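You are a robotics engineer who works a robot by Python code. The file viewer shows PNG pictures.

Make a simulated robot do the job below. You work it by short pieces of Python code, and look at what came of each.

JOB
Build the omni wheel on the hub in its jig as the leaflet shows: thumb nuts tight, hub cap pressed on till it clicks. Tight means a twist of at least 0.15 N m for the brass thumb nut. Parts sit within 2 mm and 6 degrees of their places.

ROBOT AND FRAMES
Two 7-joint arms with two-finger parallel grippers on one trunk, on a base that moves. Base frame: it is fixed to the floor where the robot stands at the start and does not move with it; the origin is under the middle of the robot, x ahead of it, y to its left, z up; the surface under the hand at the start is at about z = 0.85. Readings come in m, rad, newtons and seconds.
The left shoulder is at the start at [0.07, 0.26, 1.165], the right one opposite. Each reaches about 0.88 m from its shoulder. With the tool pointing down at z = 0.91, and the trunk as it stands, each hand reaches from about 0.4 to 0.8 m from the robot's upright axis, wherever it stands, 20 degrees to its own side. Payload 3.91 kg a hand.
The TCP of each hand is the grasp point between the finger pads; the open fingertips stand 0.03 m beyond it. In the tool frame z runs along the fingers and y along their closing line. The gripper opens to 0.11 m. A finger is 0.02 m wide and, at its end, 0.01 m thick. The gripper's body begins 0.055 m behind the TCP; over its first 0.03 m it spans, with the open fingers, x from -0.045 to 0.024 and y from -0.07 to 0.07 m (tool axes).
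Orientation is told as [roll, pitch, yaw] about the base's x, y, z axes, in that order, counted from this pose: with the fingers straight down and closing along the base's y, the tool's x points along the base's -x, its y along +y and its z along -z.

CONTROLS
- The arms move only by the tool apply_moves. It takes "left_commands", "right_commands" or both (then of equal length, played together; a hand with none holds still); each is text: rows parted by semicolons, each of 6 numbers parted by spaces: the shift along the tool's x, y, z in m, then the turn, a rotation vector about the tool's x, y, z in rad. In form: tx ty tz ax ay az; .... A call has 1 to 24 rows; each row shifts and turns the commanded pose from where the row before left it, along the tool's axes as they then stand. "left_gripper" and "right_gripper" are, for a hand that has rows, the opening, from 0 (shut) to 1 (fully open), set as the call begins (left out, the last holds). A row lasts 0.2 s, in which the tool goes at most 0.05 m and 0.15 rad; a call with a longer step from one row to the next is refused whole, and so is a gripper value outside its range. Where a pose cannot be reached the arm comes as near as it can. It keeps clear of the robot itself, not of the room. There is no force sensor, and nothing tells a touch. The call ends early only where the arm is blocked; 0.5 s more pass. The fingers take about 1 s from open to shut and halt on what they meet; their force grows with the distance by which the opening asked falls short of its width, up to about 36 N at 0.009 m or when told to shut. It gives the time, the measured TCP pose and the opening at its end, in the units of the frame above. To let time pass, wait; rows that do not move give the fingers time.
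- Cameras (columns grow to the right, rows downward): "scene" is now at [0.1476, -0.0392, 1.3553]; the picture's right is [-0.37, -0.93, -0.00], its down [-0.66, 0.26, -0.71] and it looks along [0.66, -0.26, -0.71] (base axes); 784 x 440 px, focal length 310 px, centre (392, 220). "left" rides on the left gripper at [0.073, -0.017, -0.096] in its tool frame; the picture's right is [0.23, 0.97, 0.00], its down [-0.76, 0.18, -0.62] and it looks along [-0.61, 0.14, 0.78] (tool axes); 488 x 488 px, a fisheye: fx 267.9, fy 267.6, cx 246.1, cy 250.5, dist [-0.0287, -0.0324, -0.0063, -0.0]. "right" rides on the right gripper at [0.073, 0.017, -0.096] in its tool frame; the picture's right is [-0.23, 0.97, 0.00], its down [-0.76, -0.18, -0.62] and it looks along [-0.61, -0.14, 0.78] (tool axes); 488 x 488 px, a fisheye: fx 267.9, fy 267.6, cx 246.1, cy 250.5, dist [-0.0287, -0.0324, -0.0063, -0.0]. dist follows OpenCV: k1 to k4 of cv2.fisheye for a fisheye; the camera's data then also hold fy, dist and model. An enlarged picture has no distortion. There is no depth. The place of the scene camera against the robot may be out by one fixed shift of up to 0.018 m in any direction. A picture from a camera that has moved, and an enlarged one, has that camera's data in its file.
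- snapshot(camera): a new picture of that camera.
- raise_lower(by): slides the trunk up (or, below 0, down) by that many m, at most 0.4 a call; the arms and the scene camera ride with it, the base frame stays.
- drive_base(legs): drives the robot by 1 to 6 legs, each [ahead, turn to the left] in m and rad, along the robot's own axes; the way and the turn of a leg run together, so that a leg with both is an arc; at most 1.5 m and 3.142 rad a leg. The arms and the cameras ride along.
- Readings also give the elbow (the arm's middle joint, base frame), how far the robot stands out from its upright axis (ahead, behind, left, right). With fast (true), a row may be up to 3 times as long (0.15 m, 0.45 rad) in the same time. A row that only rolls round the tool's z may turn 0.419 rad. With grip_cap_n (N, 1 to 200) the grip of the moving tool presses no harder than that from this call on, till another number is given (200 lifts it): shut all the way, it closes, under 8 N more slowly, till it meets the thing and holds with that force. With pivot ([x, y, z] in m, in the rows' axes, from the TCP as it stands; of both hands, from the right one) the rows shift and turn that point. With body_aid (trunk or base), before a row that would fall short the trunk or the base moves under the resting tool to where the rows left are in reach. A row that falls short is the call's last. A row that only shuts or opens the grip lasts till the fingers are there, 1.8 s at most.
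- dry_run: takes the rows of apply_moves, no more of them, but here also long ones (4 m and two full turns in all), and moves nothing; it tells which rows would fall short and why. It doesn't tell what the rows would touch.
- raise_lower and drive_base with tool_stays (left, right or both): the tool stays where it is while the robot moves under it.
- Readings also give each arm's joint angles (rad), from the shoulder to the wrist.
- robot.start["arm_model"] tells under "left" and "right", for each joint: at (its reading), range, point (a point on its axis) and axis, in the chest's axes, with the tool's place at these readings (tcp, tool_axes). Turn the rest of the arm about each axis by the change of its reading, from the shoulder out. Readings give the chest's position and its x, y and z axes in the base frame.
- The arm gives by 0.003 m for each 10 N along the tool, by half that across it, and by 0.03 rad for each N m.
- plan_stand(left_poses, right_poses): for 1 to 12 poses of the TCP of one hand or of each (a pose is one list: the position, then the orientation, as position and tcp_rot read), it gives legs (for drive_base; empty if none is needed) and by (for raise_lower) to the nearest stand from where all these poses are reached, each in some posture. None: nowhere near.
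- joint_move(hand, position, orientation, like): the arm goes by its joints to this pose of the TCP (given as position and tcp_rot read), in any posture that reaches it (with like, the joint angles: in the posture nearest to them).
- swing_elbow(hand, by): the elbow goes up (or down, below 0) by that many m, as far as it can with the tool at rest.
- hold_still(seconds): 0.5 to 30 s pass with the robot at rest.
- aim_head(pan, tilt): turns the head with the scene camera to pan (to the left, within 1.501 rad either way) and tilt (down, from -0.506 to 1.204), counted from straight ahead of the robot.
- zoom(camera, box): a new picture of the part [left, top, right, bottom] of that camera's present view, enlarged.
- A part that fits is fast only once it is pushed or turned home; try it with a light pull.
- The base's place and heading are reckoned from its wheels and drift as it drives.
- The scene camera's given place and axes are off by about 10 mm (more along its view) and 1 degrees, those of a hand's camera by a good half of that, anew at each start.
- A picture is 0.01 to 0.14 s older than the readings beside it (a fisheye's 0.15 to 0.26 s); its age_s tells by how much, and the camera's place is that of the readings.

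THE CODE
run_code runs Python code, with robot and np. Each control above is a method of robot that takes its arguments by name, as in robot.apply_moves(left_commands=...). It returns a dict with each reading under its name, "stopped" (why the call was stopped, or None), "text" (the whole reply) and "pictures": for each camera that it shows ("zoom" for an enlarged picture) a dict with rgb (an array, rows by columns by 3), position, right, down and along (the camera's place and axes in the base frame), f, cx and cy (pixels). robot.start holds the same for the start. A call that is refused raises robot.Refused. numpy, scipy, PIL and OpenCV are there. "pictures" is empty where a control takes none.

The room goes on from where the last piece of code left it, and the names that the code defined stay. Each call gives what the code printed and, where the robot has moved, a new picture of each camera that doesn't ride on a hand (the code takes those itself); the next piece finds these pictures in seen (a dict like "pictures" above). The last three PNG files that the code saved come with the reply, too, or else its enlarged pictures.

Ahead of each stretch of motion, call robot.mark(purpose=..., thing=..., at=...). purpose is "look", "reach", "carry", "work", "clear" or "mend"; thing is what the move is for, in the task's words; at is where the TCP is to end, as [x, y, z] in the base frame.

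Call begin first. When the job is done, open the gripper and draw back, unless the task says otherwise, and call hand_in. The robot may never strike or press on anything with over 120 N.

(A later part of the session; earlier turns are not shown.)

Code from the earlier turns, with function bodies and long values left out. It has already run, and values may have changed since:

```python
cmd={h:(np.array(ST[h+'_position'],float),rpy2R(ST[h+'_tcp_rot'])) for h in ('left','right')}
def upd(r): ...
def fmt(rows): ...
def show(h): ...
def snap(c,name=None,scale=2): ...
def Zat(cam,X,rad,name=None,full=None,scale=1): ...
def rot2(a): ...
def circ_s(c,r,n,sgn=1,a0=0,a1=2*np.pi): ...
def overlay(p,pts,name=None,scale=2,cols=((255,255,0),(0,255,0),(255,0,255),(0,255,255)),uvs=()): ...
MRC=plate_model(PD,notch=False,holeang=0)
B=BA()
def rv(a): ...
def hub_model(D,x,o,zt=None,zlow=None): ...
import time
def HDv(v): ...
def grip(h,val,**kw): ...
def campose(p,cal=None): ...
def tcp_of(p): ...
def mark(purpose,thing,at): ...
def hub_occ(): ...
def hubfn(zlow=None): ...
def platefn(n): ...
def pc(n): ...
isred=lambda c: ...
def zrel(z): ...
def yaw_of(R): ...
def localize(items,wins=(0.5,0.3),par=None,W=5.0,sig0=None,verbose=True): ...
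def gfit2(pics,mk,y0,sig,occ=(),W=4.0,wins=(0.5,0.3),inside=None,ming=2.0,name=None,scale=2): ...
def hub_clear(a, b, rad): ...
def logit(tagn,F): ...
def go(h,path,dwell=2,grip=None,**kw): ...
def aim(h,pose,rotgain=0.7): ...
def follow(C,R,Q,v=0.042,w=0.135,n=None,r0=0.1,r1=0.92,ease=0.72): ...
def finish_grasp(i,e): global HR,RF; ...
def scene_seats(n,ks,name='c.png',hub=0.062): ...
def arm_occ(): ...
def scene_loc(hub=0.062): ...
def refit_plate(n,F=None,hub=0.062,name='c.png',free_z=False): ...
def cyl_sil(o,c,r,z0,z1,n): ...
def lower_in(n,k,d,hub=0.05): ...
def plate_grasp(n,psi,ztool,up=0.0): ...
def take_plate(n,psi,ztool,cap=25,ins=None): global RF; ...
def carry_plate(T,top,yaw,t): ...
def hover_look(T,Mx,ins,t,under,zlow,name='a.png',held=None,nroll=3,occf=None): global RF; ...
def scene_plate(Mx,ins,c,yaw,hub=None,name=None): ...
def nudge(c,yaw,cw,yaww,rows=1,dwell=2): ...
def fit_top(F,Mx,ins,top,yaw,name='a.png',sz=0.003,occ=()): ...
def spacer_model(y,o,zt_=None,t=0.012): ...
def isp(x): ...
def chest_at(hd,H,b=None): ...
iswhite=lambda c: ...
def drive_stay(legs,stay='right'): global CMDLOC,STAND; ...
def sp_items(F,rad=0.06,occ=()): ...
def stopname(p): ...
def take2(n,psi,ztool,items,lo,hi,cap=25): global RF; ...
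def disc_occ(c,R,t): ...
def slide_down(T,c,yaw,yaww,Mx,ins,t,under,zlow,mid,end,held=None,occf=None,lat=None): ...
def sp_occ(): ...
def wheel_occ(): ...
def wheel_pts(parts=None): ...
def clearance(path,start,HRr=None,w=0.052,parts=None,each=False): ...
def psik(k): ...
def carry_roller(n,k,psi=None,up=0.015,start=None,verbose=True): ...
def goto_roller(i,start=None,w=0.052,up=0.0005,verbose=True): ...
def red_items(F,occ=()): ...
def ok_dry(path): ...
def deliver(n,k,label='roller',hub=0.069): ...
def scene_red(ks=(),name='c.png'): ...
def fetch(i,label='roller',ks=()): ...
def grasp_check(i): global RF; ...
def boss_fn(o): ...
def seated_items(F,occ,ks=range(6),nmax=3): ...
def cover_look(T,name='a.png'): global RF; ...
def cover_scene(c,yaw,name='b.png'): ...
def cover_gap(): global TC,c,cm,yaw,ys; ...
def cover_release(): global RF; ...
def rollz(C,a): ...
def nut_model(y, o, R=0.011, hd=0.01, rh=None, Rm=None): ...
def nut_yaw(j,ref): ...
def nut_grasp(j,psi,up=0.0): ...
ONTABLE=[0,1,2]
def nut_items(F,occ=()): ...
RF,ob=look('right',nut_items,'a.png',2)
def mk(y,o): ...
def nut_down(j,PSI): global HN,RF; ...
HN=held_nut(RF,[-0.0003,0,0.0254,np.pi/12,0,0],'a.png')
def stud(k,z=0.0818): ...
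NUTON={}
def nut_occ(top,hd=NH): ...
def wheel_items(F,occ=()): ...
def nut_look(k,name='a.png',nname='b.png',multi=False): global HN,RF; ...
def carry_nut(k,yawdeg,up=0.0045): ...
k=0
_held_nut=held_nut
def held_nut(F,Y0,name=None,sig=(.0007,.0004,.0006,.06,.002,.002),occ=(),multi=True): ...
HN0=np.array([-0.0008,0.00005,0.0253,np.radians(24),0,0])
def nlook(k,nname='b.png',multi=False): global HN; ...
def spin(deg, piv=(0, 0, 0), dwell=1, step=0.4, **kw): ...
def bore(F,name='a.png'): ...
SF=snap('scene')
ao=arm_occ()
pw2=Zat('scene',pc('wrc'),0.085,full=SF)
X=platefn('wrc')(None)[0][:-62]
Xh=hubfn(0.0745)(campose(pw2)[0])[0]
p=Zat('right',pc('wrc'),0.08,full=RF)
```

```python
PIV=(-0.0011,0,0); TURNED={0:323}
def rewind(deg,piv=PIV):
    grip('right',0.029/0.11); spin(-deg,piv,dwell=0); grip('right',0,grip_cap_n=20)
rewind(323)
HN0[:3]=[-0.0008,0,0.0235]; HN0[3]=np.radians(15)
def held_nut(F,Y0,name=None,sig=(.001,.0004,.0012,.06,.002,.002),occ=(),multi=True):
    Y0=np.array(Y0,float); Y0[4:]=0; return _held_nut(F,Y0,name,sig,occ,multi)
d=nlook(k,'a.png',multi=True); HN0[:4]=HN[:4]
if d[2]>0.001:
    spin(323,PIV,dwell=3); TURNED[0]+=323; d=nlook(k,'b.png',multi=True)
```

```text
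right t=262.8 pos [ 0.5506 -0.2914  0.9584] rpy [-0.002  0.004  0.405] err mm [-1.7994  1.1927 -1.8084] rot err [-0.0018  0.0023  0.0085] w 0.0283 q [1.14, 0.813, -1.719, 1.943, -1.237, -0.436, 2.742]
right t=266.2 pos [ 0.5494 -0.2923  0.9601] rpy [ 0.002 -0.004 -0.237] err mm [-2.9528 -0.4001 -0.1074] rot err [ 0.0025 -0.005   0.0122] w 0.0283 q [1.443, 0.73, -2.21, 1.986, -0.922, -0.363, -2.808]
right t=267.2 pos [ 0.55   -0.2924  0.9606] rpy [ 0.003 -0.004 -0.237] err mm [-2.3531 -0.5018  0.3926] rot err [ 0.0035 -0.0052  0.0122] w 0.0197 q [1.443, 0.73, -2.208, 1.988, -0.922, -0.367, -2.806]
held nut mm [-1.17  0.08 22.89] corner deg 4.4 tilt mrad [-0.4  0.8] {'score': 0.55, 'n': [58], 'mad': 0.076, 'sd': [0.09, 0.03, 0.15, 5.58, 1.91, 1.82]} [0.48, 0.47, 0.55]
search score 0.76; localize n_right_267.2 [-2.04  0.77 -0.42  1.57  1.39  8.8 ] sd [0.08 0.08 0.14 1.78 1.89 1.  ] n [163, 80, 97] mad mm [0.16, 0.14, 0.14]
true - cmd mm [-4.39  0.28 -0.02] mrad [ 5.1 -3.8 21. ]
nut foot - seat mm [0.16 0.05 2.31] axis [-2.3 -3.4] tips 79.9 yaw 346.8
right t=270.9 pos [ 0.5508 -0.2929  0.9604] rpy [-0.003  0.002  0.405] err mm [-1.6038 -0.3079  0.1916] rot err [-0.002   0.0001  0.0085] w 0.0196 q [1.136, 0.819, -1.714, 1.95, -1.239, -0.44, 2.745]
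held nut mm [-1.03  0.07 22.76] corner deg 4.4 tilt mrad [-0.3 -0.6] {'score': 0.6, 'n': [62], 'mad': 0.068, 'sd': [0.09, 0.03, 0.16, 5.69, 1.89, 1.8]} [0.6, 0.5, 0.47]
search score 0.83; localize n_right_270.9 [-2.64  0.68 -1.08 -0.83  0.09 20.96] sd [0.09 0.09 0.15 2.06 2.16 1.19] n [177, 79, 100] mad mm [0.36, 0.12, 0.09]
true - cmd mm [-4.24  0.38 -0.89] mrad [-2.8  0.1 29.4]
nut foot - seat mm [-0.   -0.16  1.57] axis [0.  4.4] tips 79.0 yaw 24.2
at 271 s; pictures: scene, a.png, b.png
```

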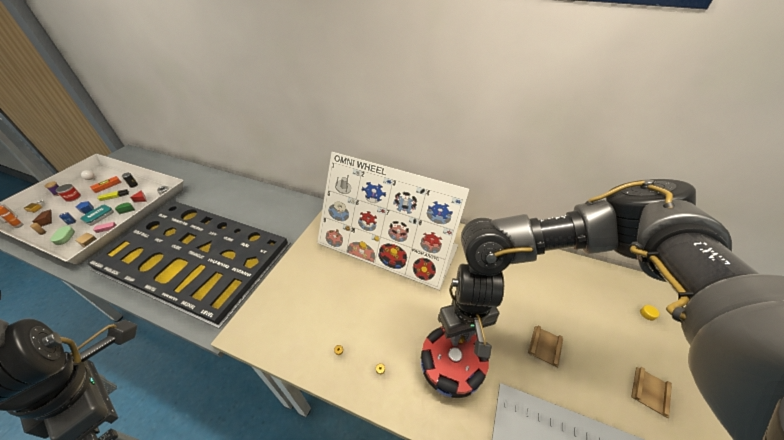

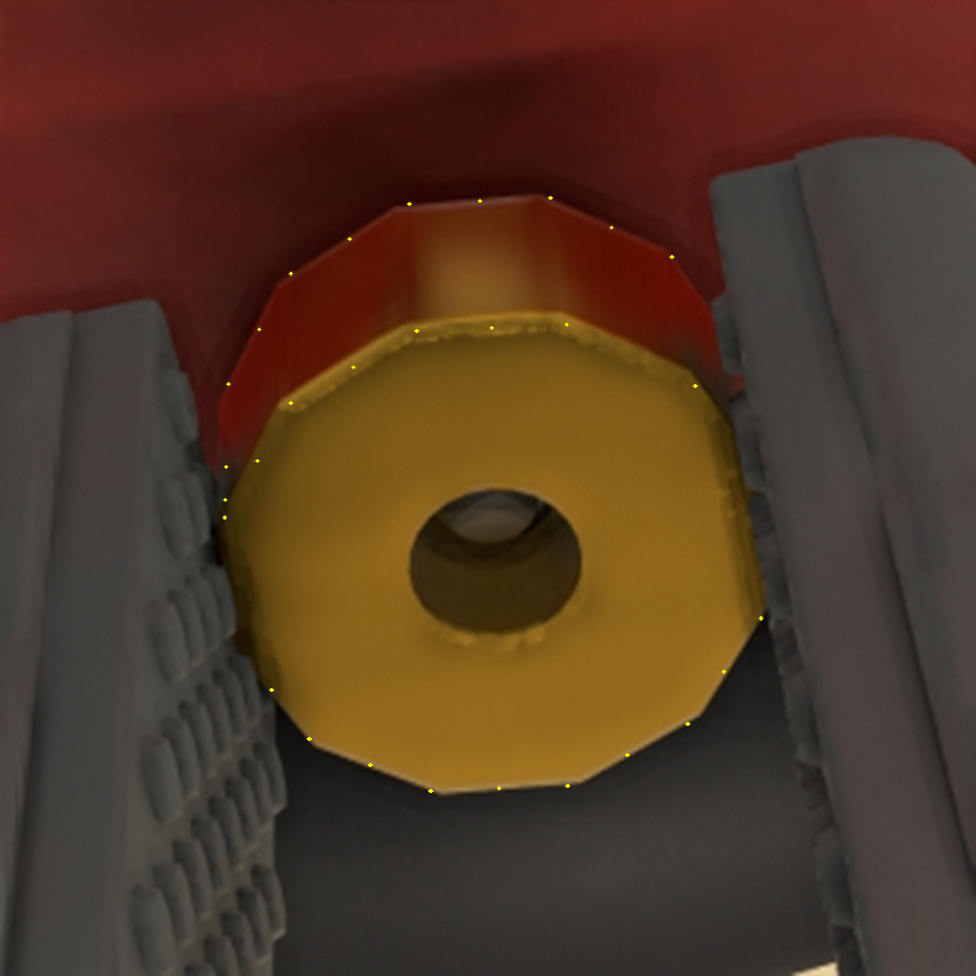

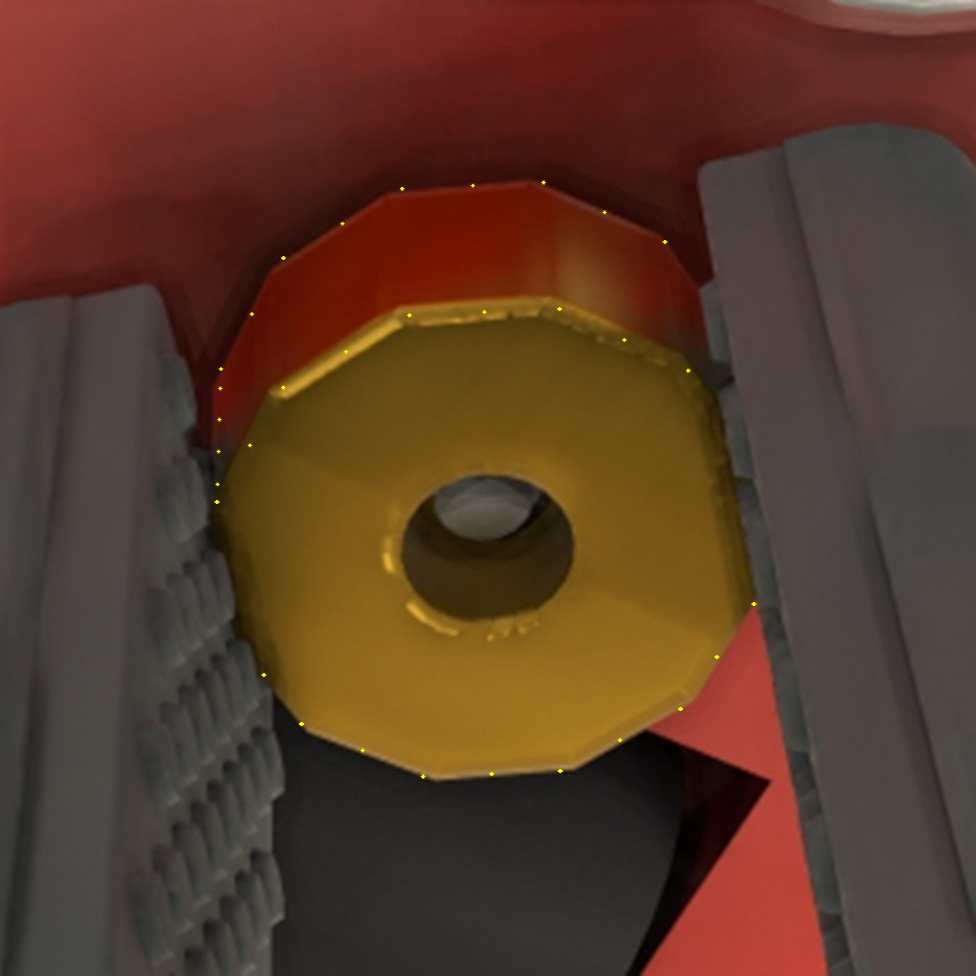

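```python
def bore_depth(F,D0,name=None):
    tp,tR=tcp_of(F); top=tp+tR@HN[:3]; p=Zat('right',top,0.012,full=F); o=campose(p)[0]; a=np.arctan2(o[1]-top[1],o[0]-top[0])
    def mk(y,o):
        c=top+[y[0],y[1],0]; L=[circ_s(c,y[2],40,-1),circ_s(c-[0,0,y[3]],0.00197,16,1,a+np.pi-1.1,a+np.pi+1.1)]
        return np.vstack([l[0] for l in L]),np.vstack([l[1] for l in L])
    y,q=gfit2([p],mk,[0,0,0.0033,D0],[.0003,.0003,.0001,.0005],W=1.5,wins=(0.25,0.15),name=name,ming=1.0); print('stud tip %.2f mm under the top; bore r %.2f'%(y[3]*1000,y[2]*1000),q['n'],q['mad']); return y[3]
D=bore_depth(RF,0.0044,'a.png')
def scene_check():
    SF=snap('scene'); ao=arm_occ(); localize(nut_items(SF,ao),W=3.0,verbose=False) if ONTABLE else None
    pw=Zat('scene',pc('wrc'),0.085,full=SF); no=sum([nut_occ(t) for t in NUTON.values()],[])
    yh,q=gfit2([pw],lambda y,o:hub_model(HDv(B.v),y,o,None,0.0745),B.v['hub'].copy(),[.001,.001,.02],occ=hub_occ()+ao+no); print('hub moved',np.round((yh-B.v['hub'])*1000,2),q['n'])
    mk=lambda y,o:(MRC[0][:-62]@rot2(y[2]).T+[y[0],y[1],zrel(0.0696)],MRC[1][:-62]@rot2(y[2]).T)
    yc,q=gfit2([pw],mk,B.v['wrc'].copy(),[.001,.001,.02],occ=wheel_occ()+ao+no,inside=isred); print('cover moved',np.round((yc-B.v['wrc'])*1000,2),q['n']); return yh,yc
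_=scene_check()
rewind(323); d=nlook(k,None,multi=True); HN0[:4]=HN[:4]; D=bore_depth(RF,D)
spin(323,PIV,dwell=3); TURNED[0]+=323; d=nlook(k,None,multi=True); D=bore_depth(RF,D-0.0009,'b.png')
```

```text
stud tip 4.09 mm under the top; bore r 3.35 [54] 0.015
hub moved [ -0.07  -0.1  -25.21] [113]
cover moved [ -0.06  -0.19 -27.7 ] [129]
right t=271.5 pos [ 0.5501 -0.2944  0.9606] rpy [-0.003  0.     0.404] err mm [-2.3083 -1.8058  0.3916] rot err [-0.0012 -0.0018  0.0075] w 0.0286 q [1.138, 0.82, -1.712, 1.95, -1.241, -0.438, 2.747]
right t=275.0 pos [ 0.55   -0.2923  0.9599] rpy [ 0.004 -0.004 -0.237] err mm [-2.3528 -0.4018 -0.3074] rot err [ 0.0045 -0.0055  0.0122] w 0.0286 q [1.435, 0.73, -2.204, 1.983, -0.92, -0.368, -2.812]
right t=275.9 pos [ 0.5503 -0.2919  0.9598] rpy [ 0.006 -0.003 -0.237] err mm [-2.0516 -0.0027 -0.4074] rot err [ 0.0067 -0.005   0.0122] w 0.0203 q [1.435, 0.731, -2.203, 1.981, -0.918, -0.367, -2.817]
held nut mm [-0.4   0.07 21.78] corner deg 14.5 tilt mrad [0.2 0.6] {'score': 0.62, 'n': [60], 'mad': 0.04, 'sd': [0.09, 0.03, 0.14, 5.66, 1.87, 1.79]} [0.47, 0.62, 0.5]
search score 0.83; localize n_right_275.9 [-2.03  0.14 -0.87  0.5   1.41 24.05] sd [0.08 0.07 0.13 1.79 1.87 1.04] n [161, 79, 83] mad mm [0.23, 0.13, 0.12]
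true - cmd mm [-4.08  0.14 -1.28] mrad [ 7.2 -3.5 36.3]
nut foot - seat mm [-0.29  0.17  2.16] axis [-2.3 -6. ] tips 78.6 yaw 347.6
stud tip 4.02 mm under the top; bore r 3.32 [56] 0.021
right t=279.6 pos [ 0.5505 -0.293   0.9587] rpy [0.    0.002 0.406] err mm [-1.9041 -0.407  -1.5084] rot err [0.0008 0.0012 0.0095] w 0.0197 q [1.134, 0.817, -1.71, 1.946, -1.239, -0.44, 2.738]
held nut mm [-0.51  0.12 22.13] corner deg 23.4 tilt mrad [-0.3  0.5] {'score': 0.64, 'n': [56], 'mad': 0.052, 'sd': [0.09, 0.03, 0.15, 5.97, 1.91, 1.81]} [0.48, 0.58, 0.42]
search score 0.89; localize n_right_279.6 [-1.91  0.94 -0.63 -0.23  0.17 25.77] sd [0.09 0.09 0.15 2.04 2.1  1.03] n [178, 79, 100] mad mm [0.32, 0.12, 0.08]
true - cmd mm [-3.82  0.54 -2.13] mrad [ 0.5  1.4 35.2]
nut foot - seat mm [-0.14 -0.06  0.96] axis [2.3 1.6] tips 77.8 yaw 24.6
stud tip 3.18 mm under the top; bore r 3.34 [55] 0.014
at 280 s; pictures: scene, a.png, b.png
```

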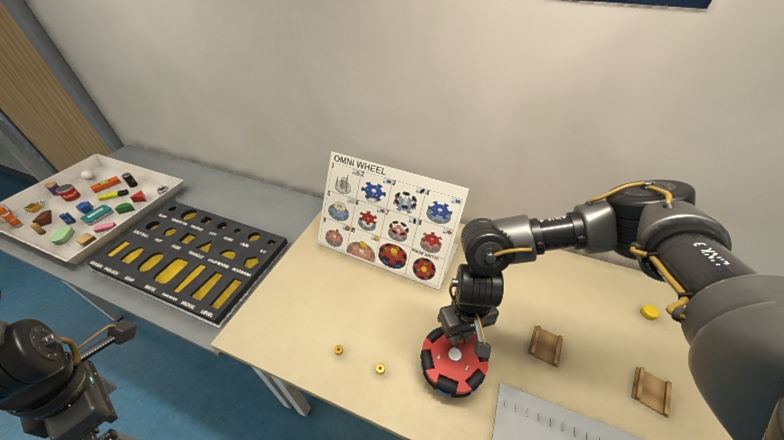

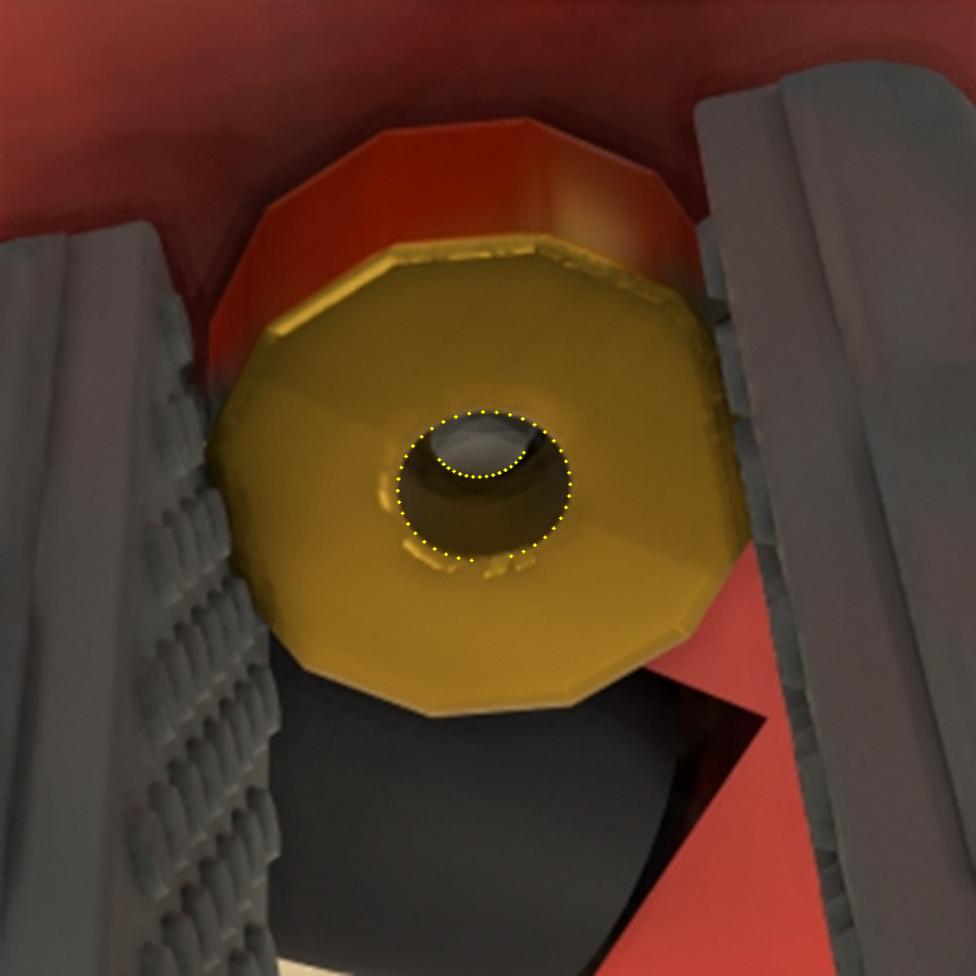

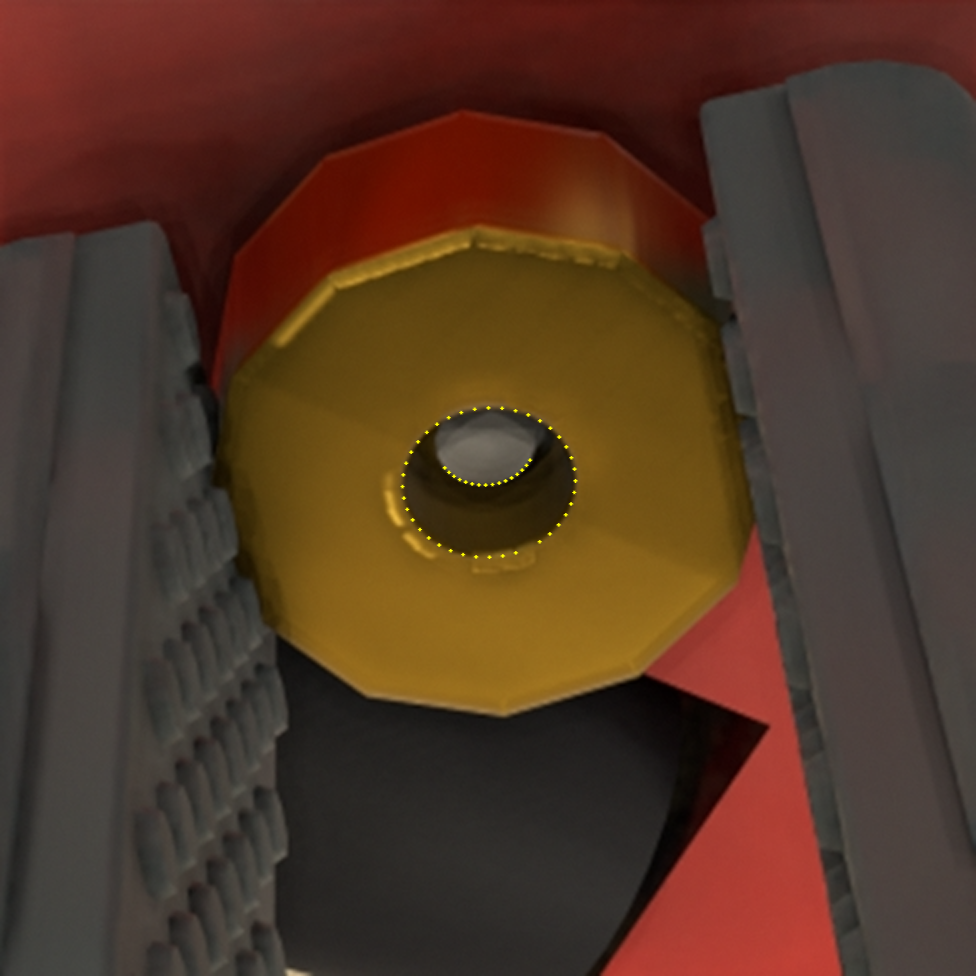

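```python
yh,yc=scene_check(); B.v['hub'][:]=yh; B.v['wrc'][:]=yc
def rewind(deg,piv=PIV,dz=0.0):
    grip('right',0.029/0.11)
    a=np.radians(-deg); n=int(np.ceil(abs(a)/0.40+0.9)); w=np.ones(n); w[0]=w[-1]=0.55; piv=np.array(piv,float)
    rows=([[0,0,-dz,0,0,0]] if dz else [])+[[0,0,0,0,0,a*x/w.sum()] for x in w]
    r=robot.apply_moves(right_commands=fmt(np.array(rows)),pivot=[float(x) for x in piv]); upd(r); p,C=cmd['right']; Q=C@rv(np.array([0,0,a])); cmd['right']=(p+C@piv-Q@piv+C@[0,0,-dz],Q)
    if r['stopped'] or 'short' in r['text']: print(r['text'])
    grip('right',0,grip_cap_n=20)
rewind(323,dz=0.0015); HN0[2]=0.024; d=nlook(k,None,multi=True); HN0[:4]=HN[:4]; D=bore_depth(RF,D)
spin(160,PIV,dwell=3); TURNED[0]+=160; d=nlook(k,None,multi=True); D=bore_depth(RF,D-0.0004,'b.png')
```

```text
hub moved [  0.02   0.4  -25.43] [98]
cover moved [ -0.03   0.16 -34.4 ] [122]
right t=280.2 pos [ 0.549  -0.292   0.9597] rpy [0.    0.    0.406] err mm [-3.4012  0.5974 -0.5084] rot err [ 0.0016 -0.0006  0.0095] w 0.0288 q [1.136, 0.819, -1.709, 1.946, -1.239, -0.44, 2.74]
right t=284.9 pos [ 0.55   -0.2913  0.9606] rpy [ 0.004 -0.004 -0.238] err mm [-2.3508  0.5958 -1.1074] rot err [ 0.0045 -0.0055  0.0112] w 0.0201 q [1.443, 0.73, -2.204, 1.986, -0.925, -0.361, -2.806]
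held nut mm [-0.05 -0.01 24.85] corner deg 26.5 tilt mrad [-0.2 -0.6] {'score': 0.54, 'n': [61], 'mad': 0.069, 'sd': [0.09, 0.03, 0.15, 5.76, 1.9, 1.8]} [0.38, 0.54, 0.5]
search score 0.75; localize n_right_284.9 [-1.58 -1.05  0.32 -1.06  0.54 -6.42] sd [0.08 0.08 0.14 1.84 1.92 0.98] n [179, 79, 93] mad mm [0.19, 0.13, 0.21]
true - cmd mm [-3.94 -0.45 -0.79] mrad [ 3.4 -4.9  4.8]
nut foot - seat mm [-0.19 -0.08  1.08] axis [-4.8 -1.5] tips 80.6 yaw 345.8
stud tip 3.12 mm under the top; bore r 3.33 [56] 0.012
right t=287.2 pos [ 0.5519 -0.2915  0.961 ] rpy [-0.001  0.001 -3.035] err mm [-2.6113  0.5583 -0.7063] rot err [ 0.0027 -0.0015  0.0068] w 0.0197 q [1.283, 0.792, -1.939, 1.96, -1.1, -0.396, -0.066]
held nut mm [-0.13  0.1  25.  ] corner deg 35.5 tilt mrad [0.2 0.4] {'score': 0.55, 'n': [58], 'mad': 0.053, 'sd': [0.09, 0.03, 0.15, 5.81, 1.88, 1.83]} [0.42, 0.53, 0.4]
search score 0.89; localize n_right_287.2 [-2.9  -0.94 -0.72  1.32 -0.92 -2.13] sd [0.07 0.07 0.1  1.35 1.86 0.76] n [106, 38, 25] mad mm [0.09, 0.09, 0.15]
true - cmd mm [-5.51 -0.37 -1.43] mrad [ 4.  -2.5  4.6]
nut foot - seat mm [ 0.13 -0.24  0.29] axis [-2.2 -2.3] tips 80.0 yaw 185.8
stud tip 2.78 mm under the top; bore r 3.37 [52] 0.024
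at 287 s; pictures: scene, b.png
```

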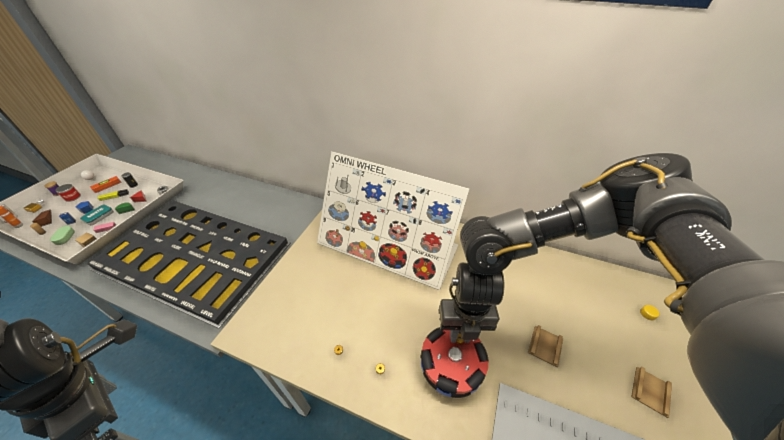

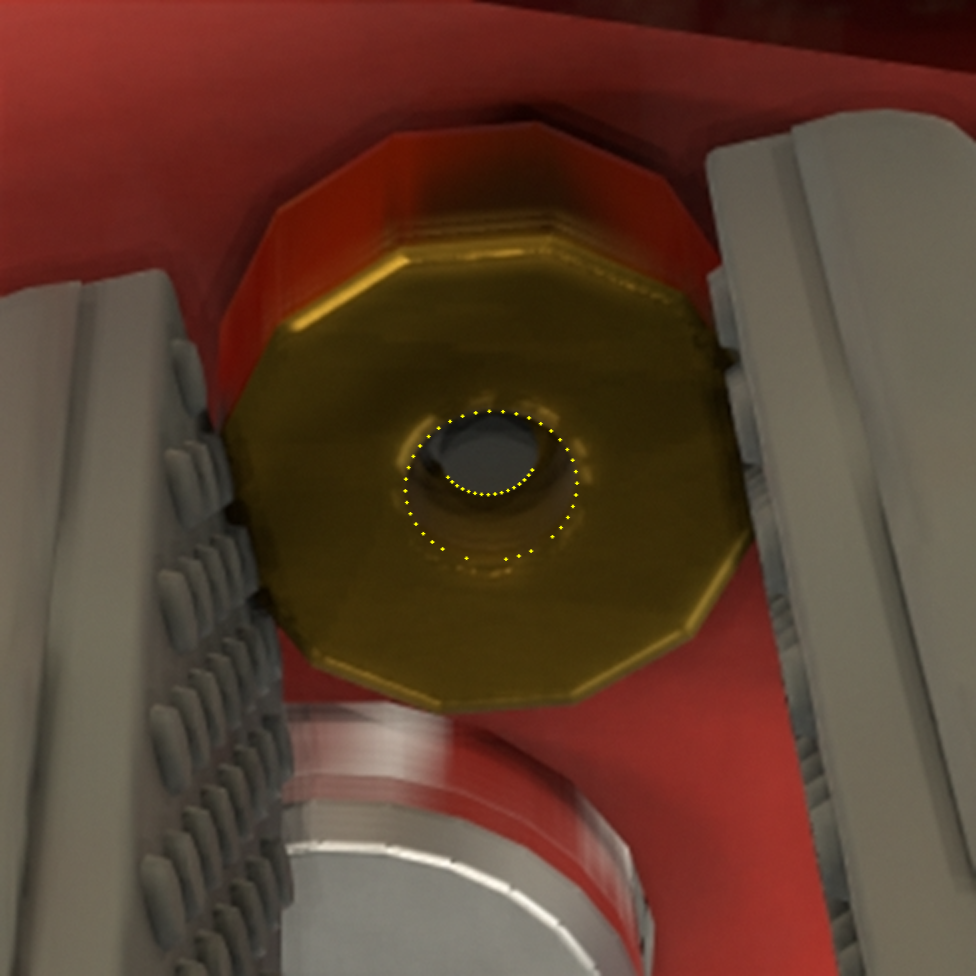

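```python
HN0[:4]=HN[:4]
spin(80,PIV,dwell=3,step=0.3); TURNED[0]+=80; d=nlook(k,None,multi=True); D=bore_depth(RF,D-0.0001,'b.png')
```

```text
right t=289.1 pos [ 0.5506 -0.2928  0.9605] rpy [-0.001 -0.004  1.852] err mm [-3.1153  0.4282 -1.2086] rot err [ 0.0057 -0.0005  0.0068] w 0.0197 q [1.201, 0.817, -1.808, 1.958, -1.178, -0.421, 1.307]
held nut mm [-0.15  0.12 25.02] corner deg 35.8 tilt mrad [-0.4  1.4] {'score': 0.53, 'n': [58], 'mad': 0.055, 'sd': [0.09, 0.03, 0.15, 5.9, 1.89, 1.84]} [0.54, 0.45, 0.43]
search score 0.92; localize n_right_289.1 [-1.5   0.05 -0.35 -2.94  0.85  7.9 ] sd [0.07 0.08 0.13 1.77 1.52 0.9 ] n [123, 29, 43] mad mm [0.13, 0.15, 0.08]
true - cmd mm [-4.62  0.48 -1.56] mrad [ 2.8  0.4 14.7]
nut foot - seat mm [ 0.08 -0.4   0.14] axis [0.3 0.1] tips 79.9 yaw 106.4
stud tip 2.59 mm under the top; bore r 3.36 [55] 0.024
at 289 s; pictures: scene, b.png
```

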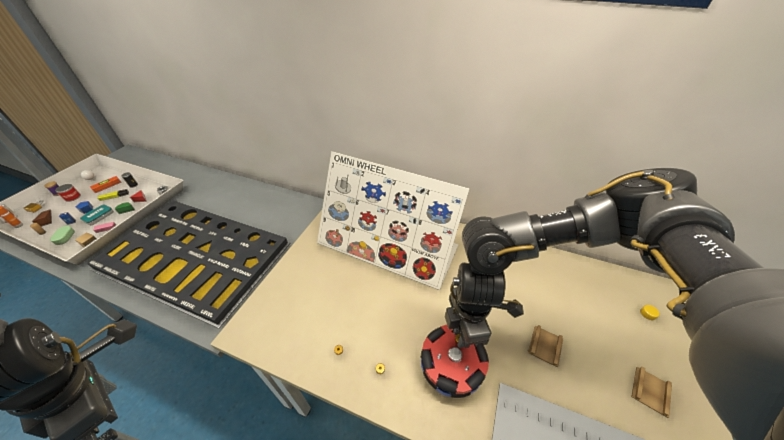

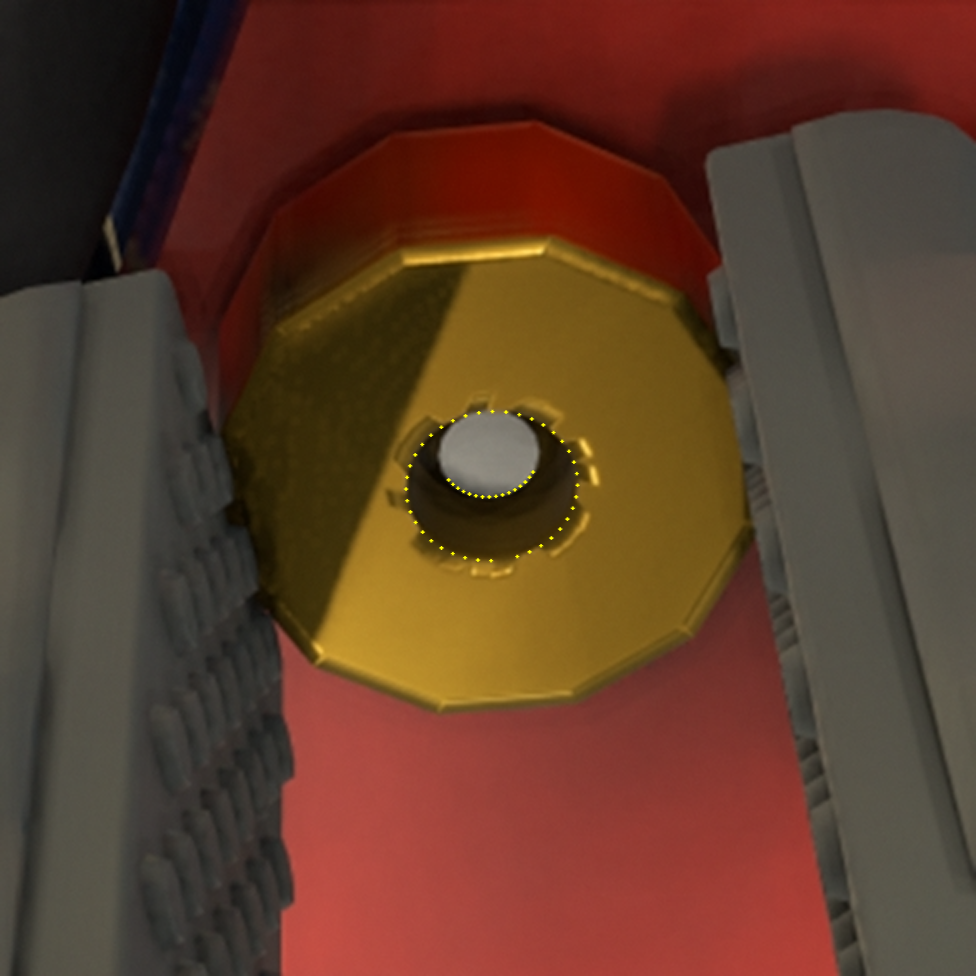

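```python
HN0[:4]=HN[:4]
spin(83,PIV,dwell=3,step=0.25); TURNED[0]+=83; d=nlook(k,None,multi=True); D=bore_depth(RF,D-0.0001,'b.png')
```

```text
right t=291.2 pos [ 0.5506 -0.2924  0.9598] rpy [0.    0.002 0.403] err mm [-1.8033  0.1903 -1.9084] rot err [0.0008 0.0012 0.0065] w 0.0197 q [1.134, 0.82, -1.707, 1.951, -1.243, -0.442, 2.747]
held nut mm [-0.08  0.11 24.93] corner deg 35.5 tilt mrad [-0.3  0.5] {'score': 0.63, 'n': [58], 'mad': 0.055, 'sd': [0.09, 0.03, 0.16, 5.78, 1.88, 1.82]} [0.63, 0.48, 0.46]
search score 0.92; localize n_right_291.2 [-2.05 -0.12  0.34 -1.78 -1.31  4.42] sd [0.09 0.09 0.16 2.03 2.13 0.98] n [200, 79, 100] mad mm [0.18, 0.15, 0.09]
true - cmd mm [-3.86  0.08 -1.57] mrad [-1.  -0.1 10.9]
nut foot - seat mm [-0.28 -0.28  0.23] axis [0.9 3. ] tips 79.9 yaw 23.2
stud tip 2.29 mm under the top; bore r 3.34 [55] 0.019
at 291 s; pictures: scene, b.png
```

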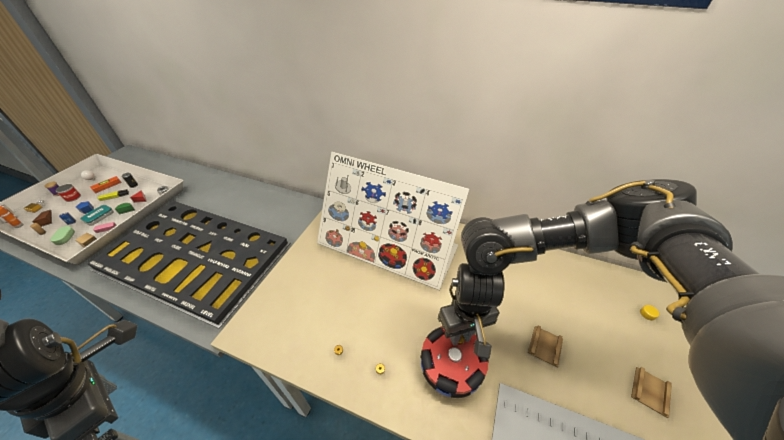

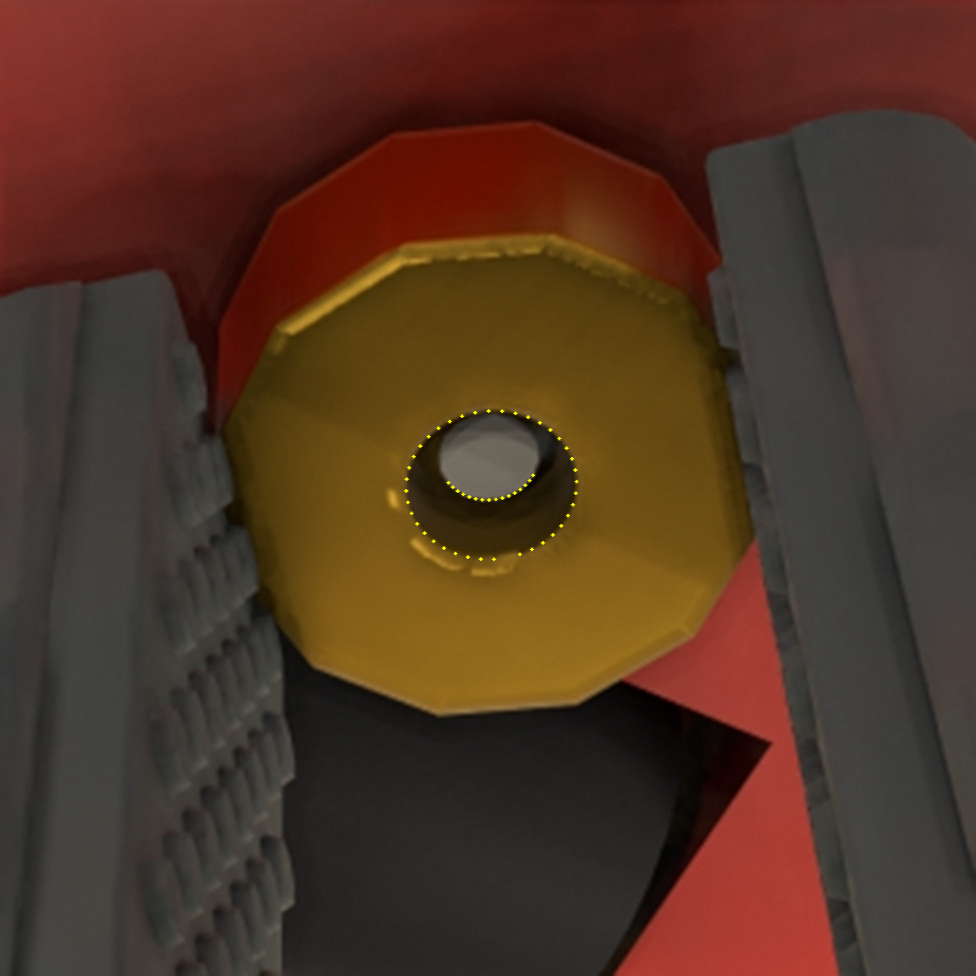

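```python
rewind(300,dz=-0.001); d=nlook(k,None,multi=True); HN0[:4]=HN[:4]; D=bore_depth(RF,D,'a.png')
spin(120,PIV,dwell=3,step=0.3); TURNED[0]+=120; d=nlook(k,None,multi=True); D=bore_depth(RF,D-0.0002,'b.png')
```

```text
right t=292.0 pos [ 0.5506 -0.2925  0.9619] rpy [0.    0.    0.403] err mm [-1.8036  0.0903  0.1916] rot err [ 0.0016 -0.0006  0.0065] w 0.0284 q [1.138, 0.82, -1.707, 1.957, -1.246, -0.44, 2.752]
right t=296.5 pos [ 0.5507 -0.2904  0.9598] rpy [ 0.005  0.    -0.643] err mm [-1.8394  1.1009 -0.9066] rot err [ 0.0055 -0.0037  0.0077] w 0.0209 q [1.41, 0.742, -2.157, 1.976, -0.953, -0.372, -2.416]
held nut mm [ 0.03  0.11 24.64] corner deg 36.4 tilt mrad [-0.5  0.4] {'score': 0.59, 'n': [72], 'mad': 0.056, 'sd': [0.09, 0.03, 0.15, 6.02, 1.91, 1.83]} [0.57, 0.5, 0.44]
search score 0.84; localize n_right_296.5 [-2.29 -1.93  0.09 -1.6   0.06  2.08] sd [0.08 0.1  0.16 2.11 2.11 1.12] n [180, 79, 94] mad mm [0.25, 0.16, 0.14]
true - cmd mm [-4.14 -0.82 -0.82] mrad [ 4.  -3.6  9.8]
nut foot - seat mm [-0.28  0.09  0.27] axis [-2.3 -2.2] tips 79.6 yaw 323.1
stud tip 2.28 mm under the top; bore r 3.33 [56] 0.015
right t=298.8 pos [ 0.5525 -0.2921  0.9595] rpy [ 0.001 -0.001 -2.739] err mm [-1.9335 -0.3574 -1.2059] rot err [ 0.0003 -0.0001  0.0061] w 0.0208 q [1.292, 0.784, -1.963, 1.955, -1.082, -0.398, -0.361]
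held nut mm [ 0.02  0.01 24.69] corner deg 36.5 tilt mrad [0.3 1.3] {'score': 0.49, 'n': [66], 'mad': 0.049, 'sd': [0.08, 0.02, 0.14, 5.57, 1.87, 1.8]} [0.49, 0.43, 0.38]
search score 0.90; localize n_right_298.8 [-3.44 -0.13  0.03  1.89 -1.32 -1.17] sd [0.07 0.08 0.12 1.65 1.71 0.73] n [117, 25, 52] mad mm [0.13, 0.25, 0.13]
true - cmd mm [-5.37 -0.48 -1.18] mrad [ 2.1 -1.4  4.9]
nut foot - seat mm [ 0.31  0.01 -0.15] axis [-2.1 -0.8] tips 79.2 yaw 202.8
stud tip 1.82 mm under the top; bore r 3.29 [54] 0.028
at 299 s; pictures: scene, a.png, b.png
```

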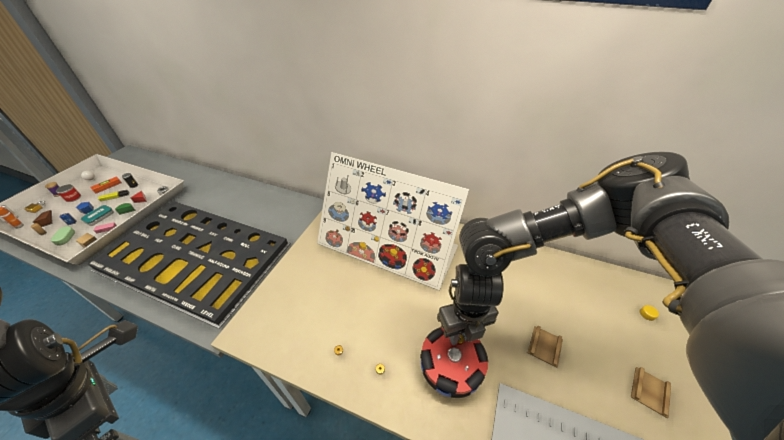

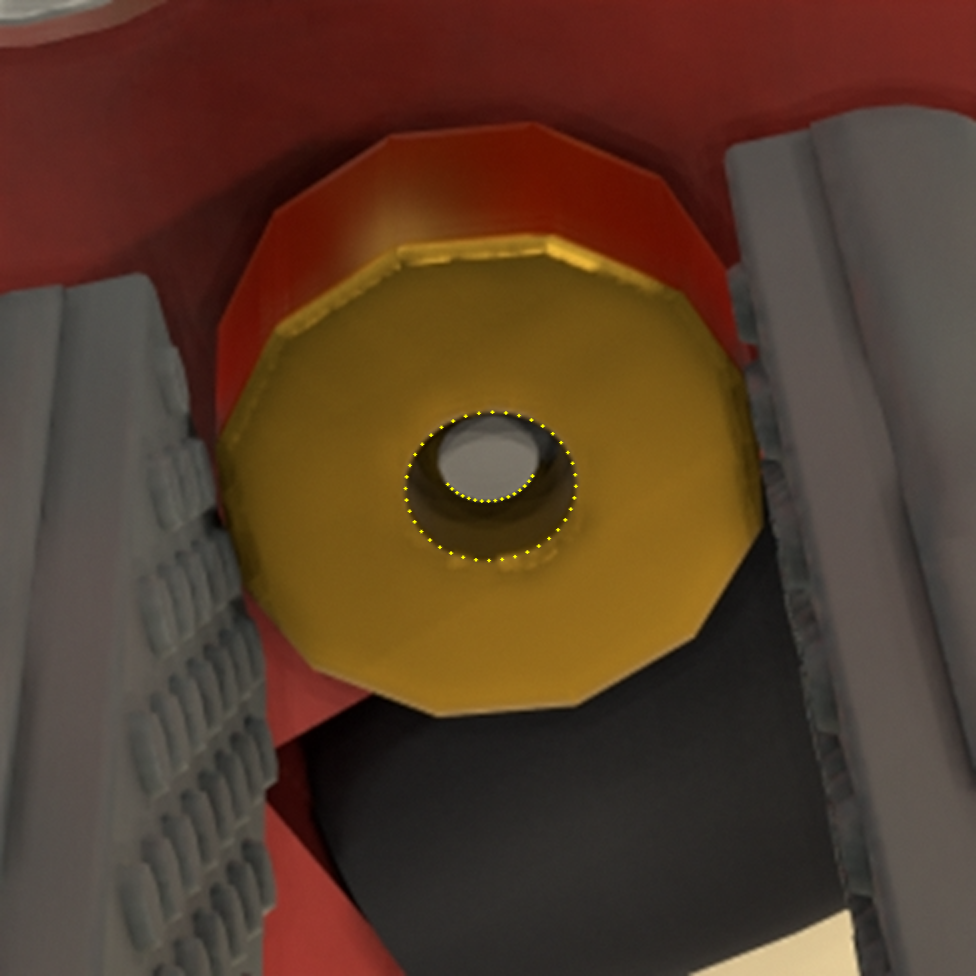

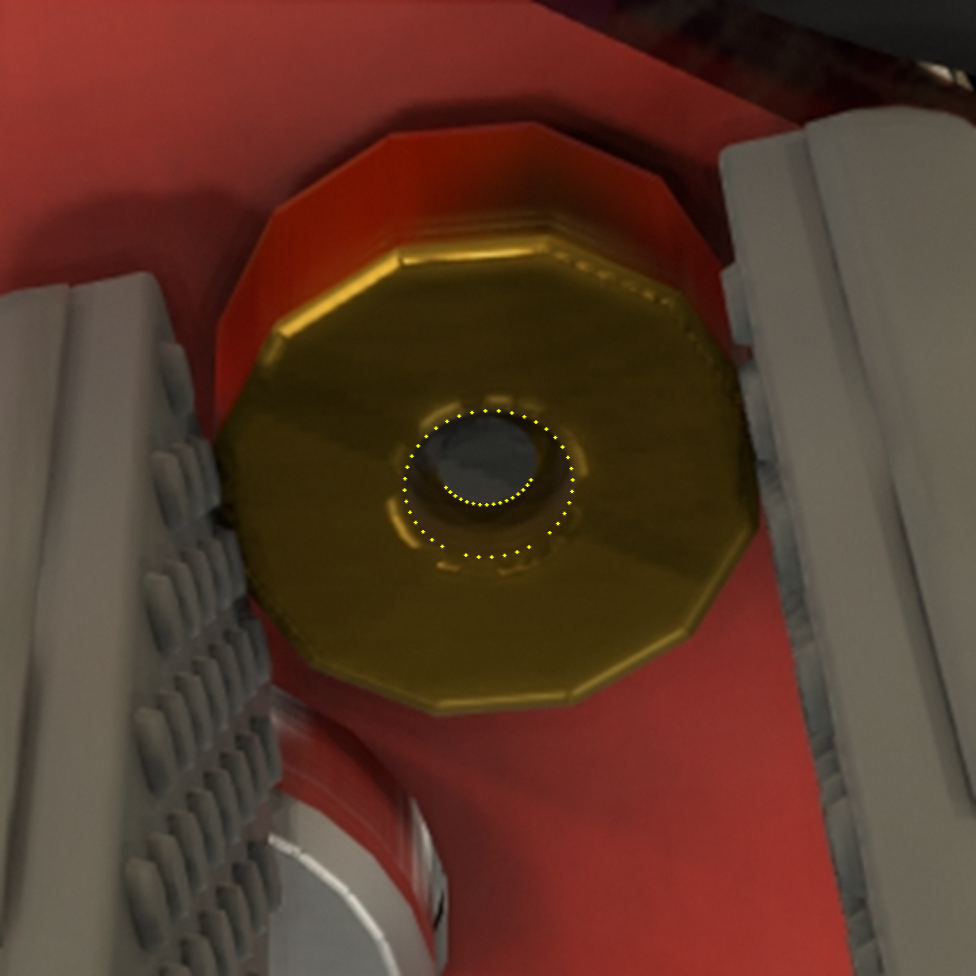

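```python
HN0[:4]=HN[:4]
spin(90,PIV,dwell=3,step=0.25); TURNED[0]+=90; d=nlook(k,None,multi=True); D=bore_depth(RF,D-0.0001,'b.png')
```

```text
right t=301.1 pos [ 0.5511 -0.2936  0.9606] rpy [ 0.001 -0.001  1.975] err mm [-2.7439 -0.4155 -0.1085] rot err [0.0021 0.0007 0.0077] w 0.0196 q [1.204, 0.812, -1.817, 1.951, -1.171, -0.417, 1.18]
held nut mm [-0.64  0.05 25.72] corner deg 36.4 tilt mrad [-0.5  0.5] {'score': 0.53, 'n': [60], 'mad': 0.092, 'sd': [0.09, 0.03, 0.16, 6.3, 1.88, 1.85]} [0.54, 0.47, 0.41]
search score 0.89; localize n_right_301.1 [-1.89  0.7  -0.47 -2.18 -0.8  14.16] sd [0.06 0.09 0.12 1.86 1.4  0.9 ] n [126, 20, 40] mad mm [0.12, 0.2, 0.09]
true - cmd mm [-4.63  0.29 -0.58] mrad [-0.1 -0.1 21.8]
nut foot - seat mm [ 0.07 -0.19 -0.58] axis [-0.1  1.9] tips 79.8 yaw 113.8
stud tip 1.84 mm under the top; bore r 3.36 [54] 0.018
at 301 s; pictures: scene, b.png
```

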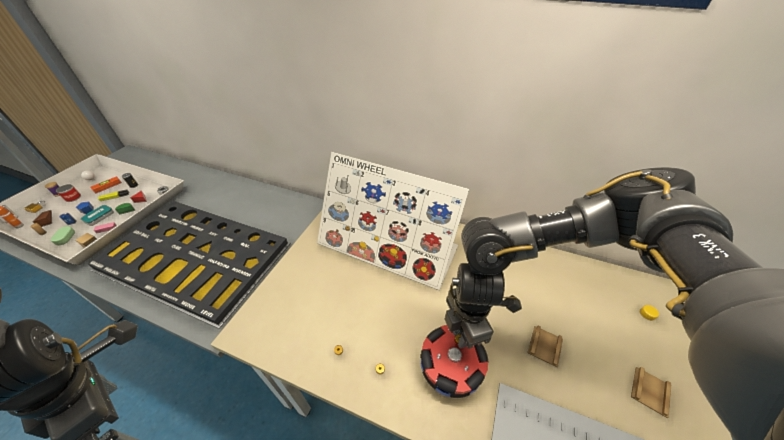

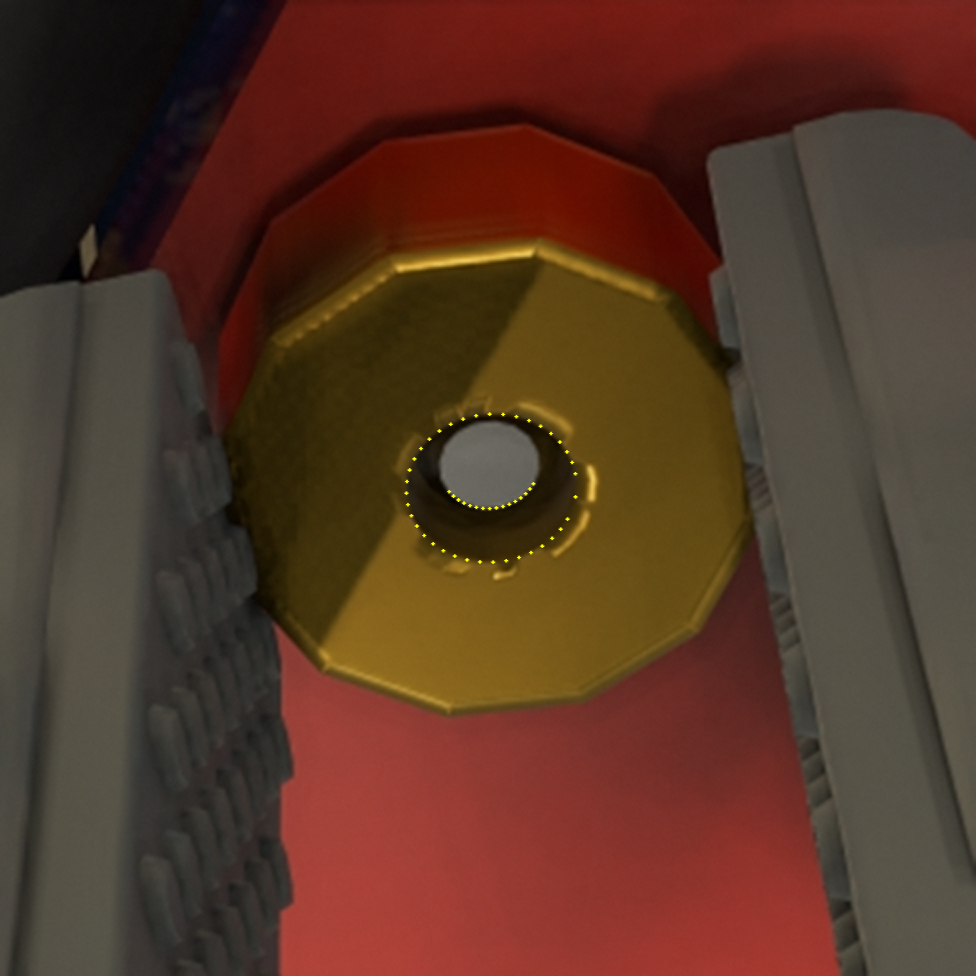

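```python
HN0[:4]=HN[:4]
def nut_world(): tp,tR=tcp_of(RF); return (np.degrees(yaw_of(tR)+HN[3]))%30
print('before: corner in the world',nut_world())
spin(35,PIV,dwell=3,step=0.16); TURNED[0]+=35; d=nlook(k,None,multi=True); D=bore_depth(RF,D,'b.png'); print('after: corner in the world',nut_world())
```

```text
before: corner in the world 0.2032856135900829
right t=302.8 pos [ 0.5502 -0.2924  0.959 ] rpy [ 0.002 -0.002  1.365] err mm [-2.9814  0.8454 -1.709 ] rot err [0.0039 0.0009 0.0085] w 0.0208 q [1.183, 0.819, -1.778, 1.957, -1.197, -0.424, 1.791]
held nut mm [-0.5   0.05 28.6 ] corner deg 27.8 tilt mrad [-0.9 -0.5] {'score': 0.44, 'n': [65], 'mad': 0.127, 'sd': [0.1, 0.03, 0.18, 6.28, 1.86, 1.85]} [0.43, 0.39, 0.44]
search score 0.75; localize n_right_302.8 [-1.21  0.71  0.97 -1.95  0.19 33.24] sd [0.07 0.08 0.13 1.68 1.6  0.77] n [166, 48, 86] mad mm [0.15, 0.18, 0.08]
true - cmd mm [-4.19  1.56 -0.74] mrad [ 2.   1.2 41.8]
nut foot - seat mm [ 0.14  1.05 -3.62] axis [ 0.8 -0.7] tips 79.7 yaw 79.9
stud tip 1.72 mm under the top; bore r 3.42 [53] 0.014
after: corner in the world 17.731771436338477
at 303 s; pictures: scene, b.png
```

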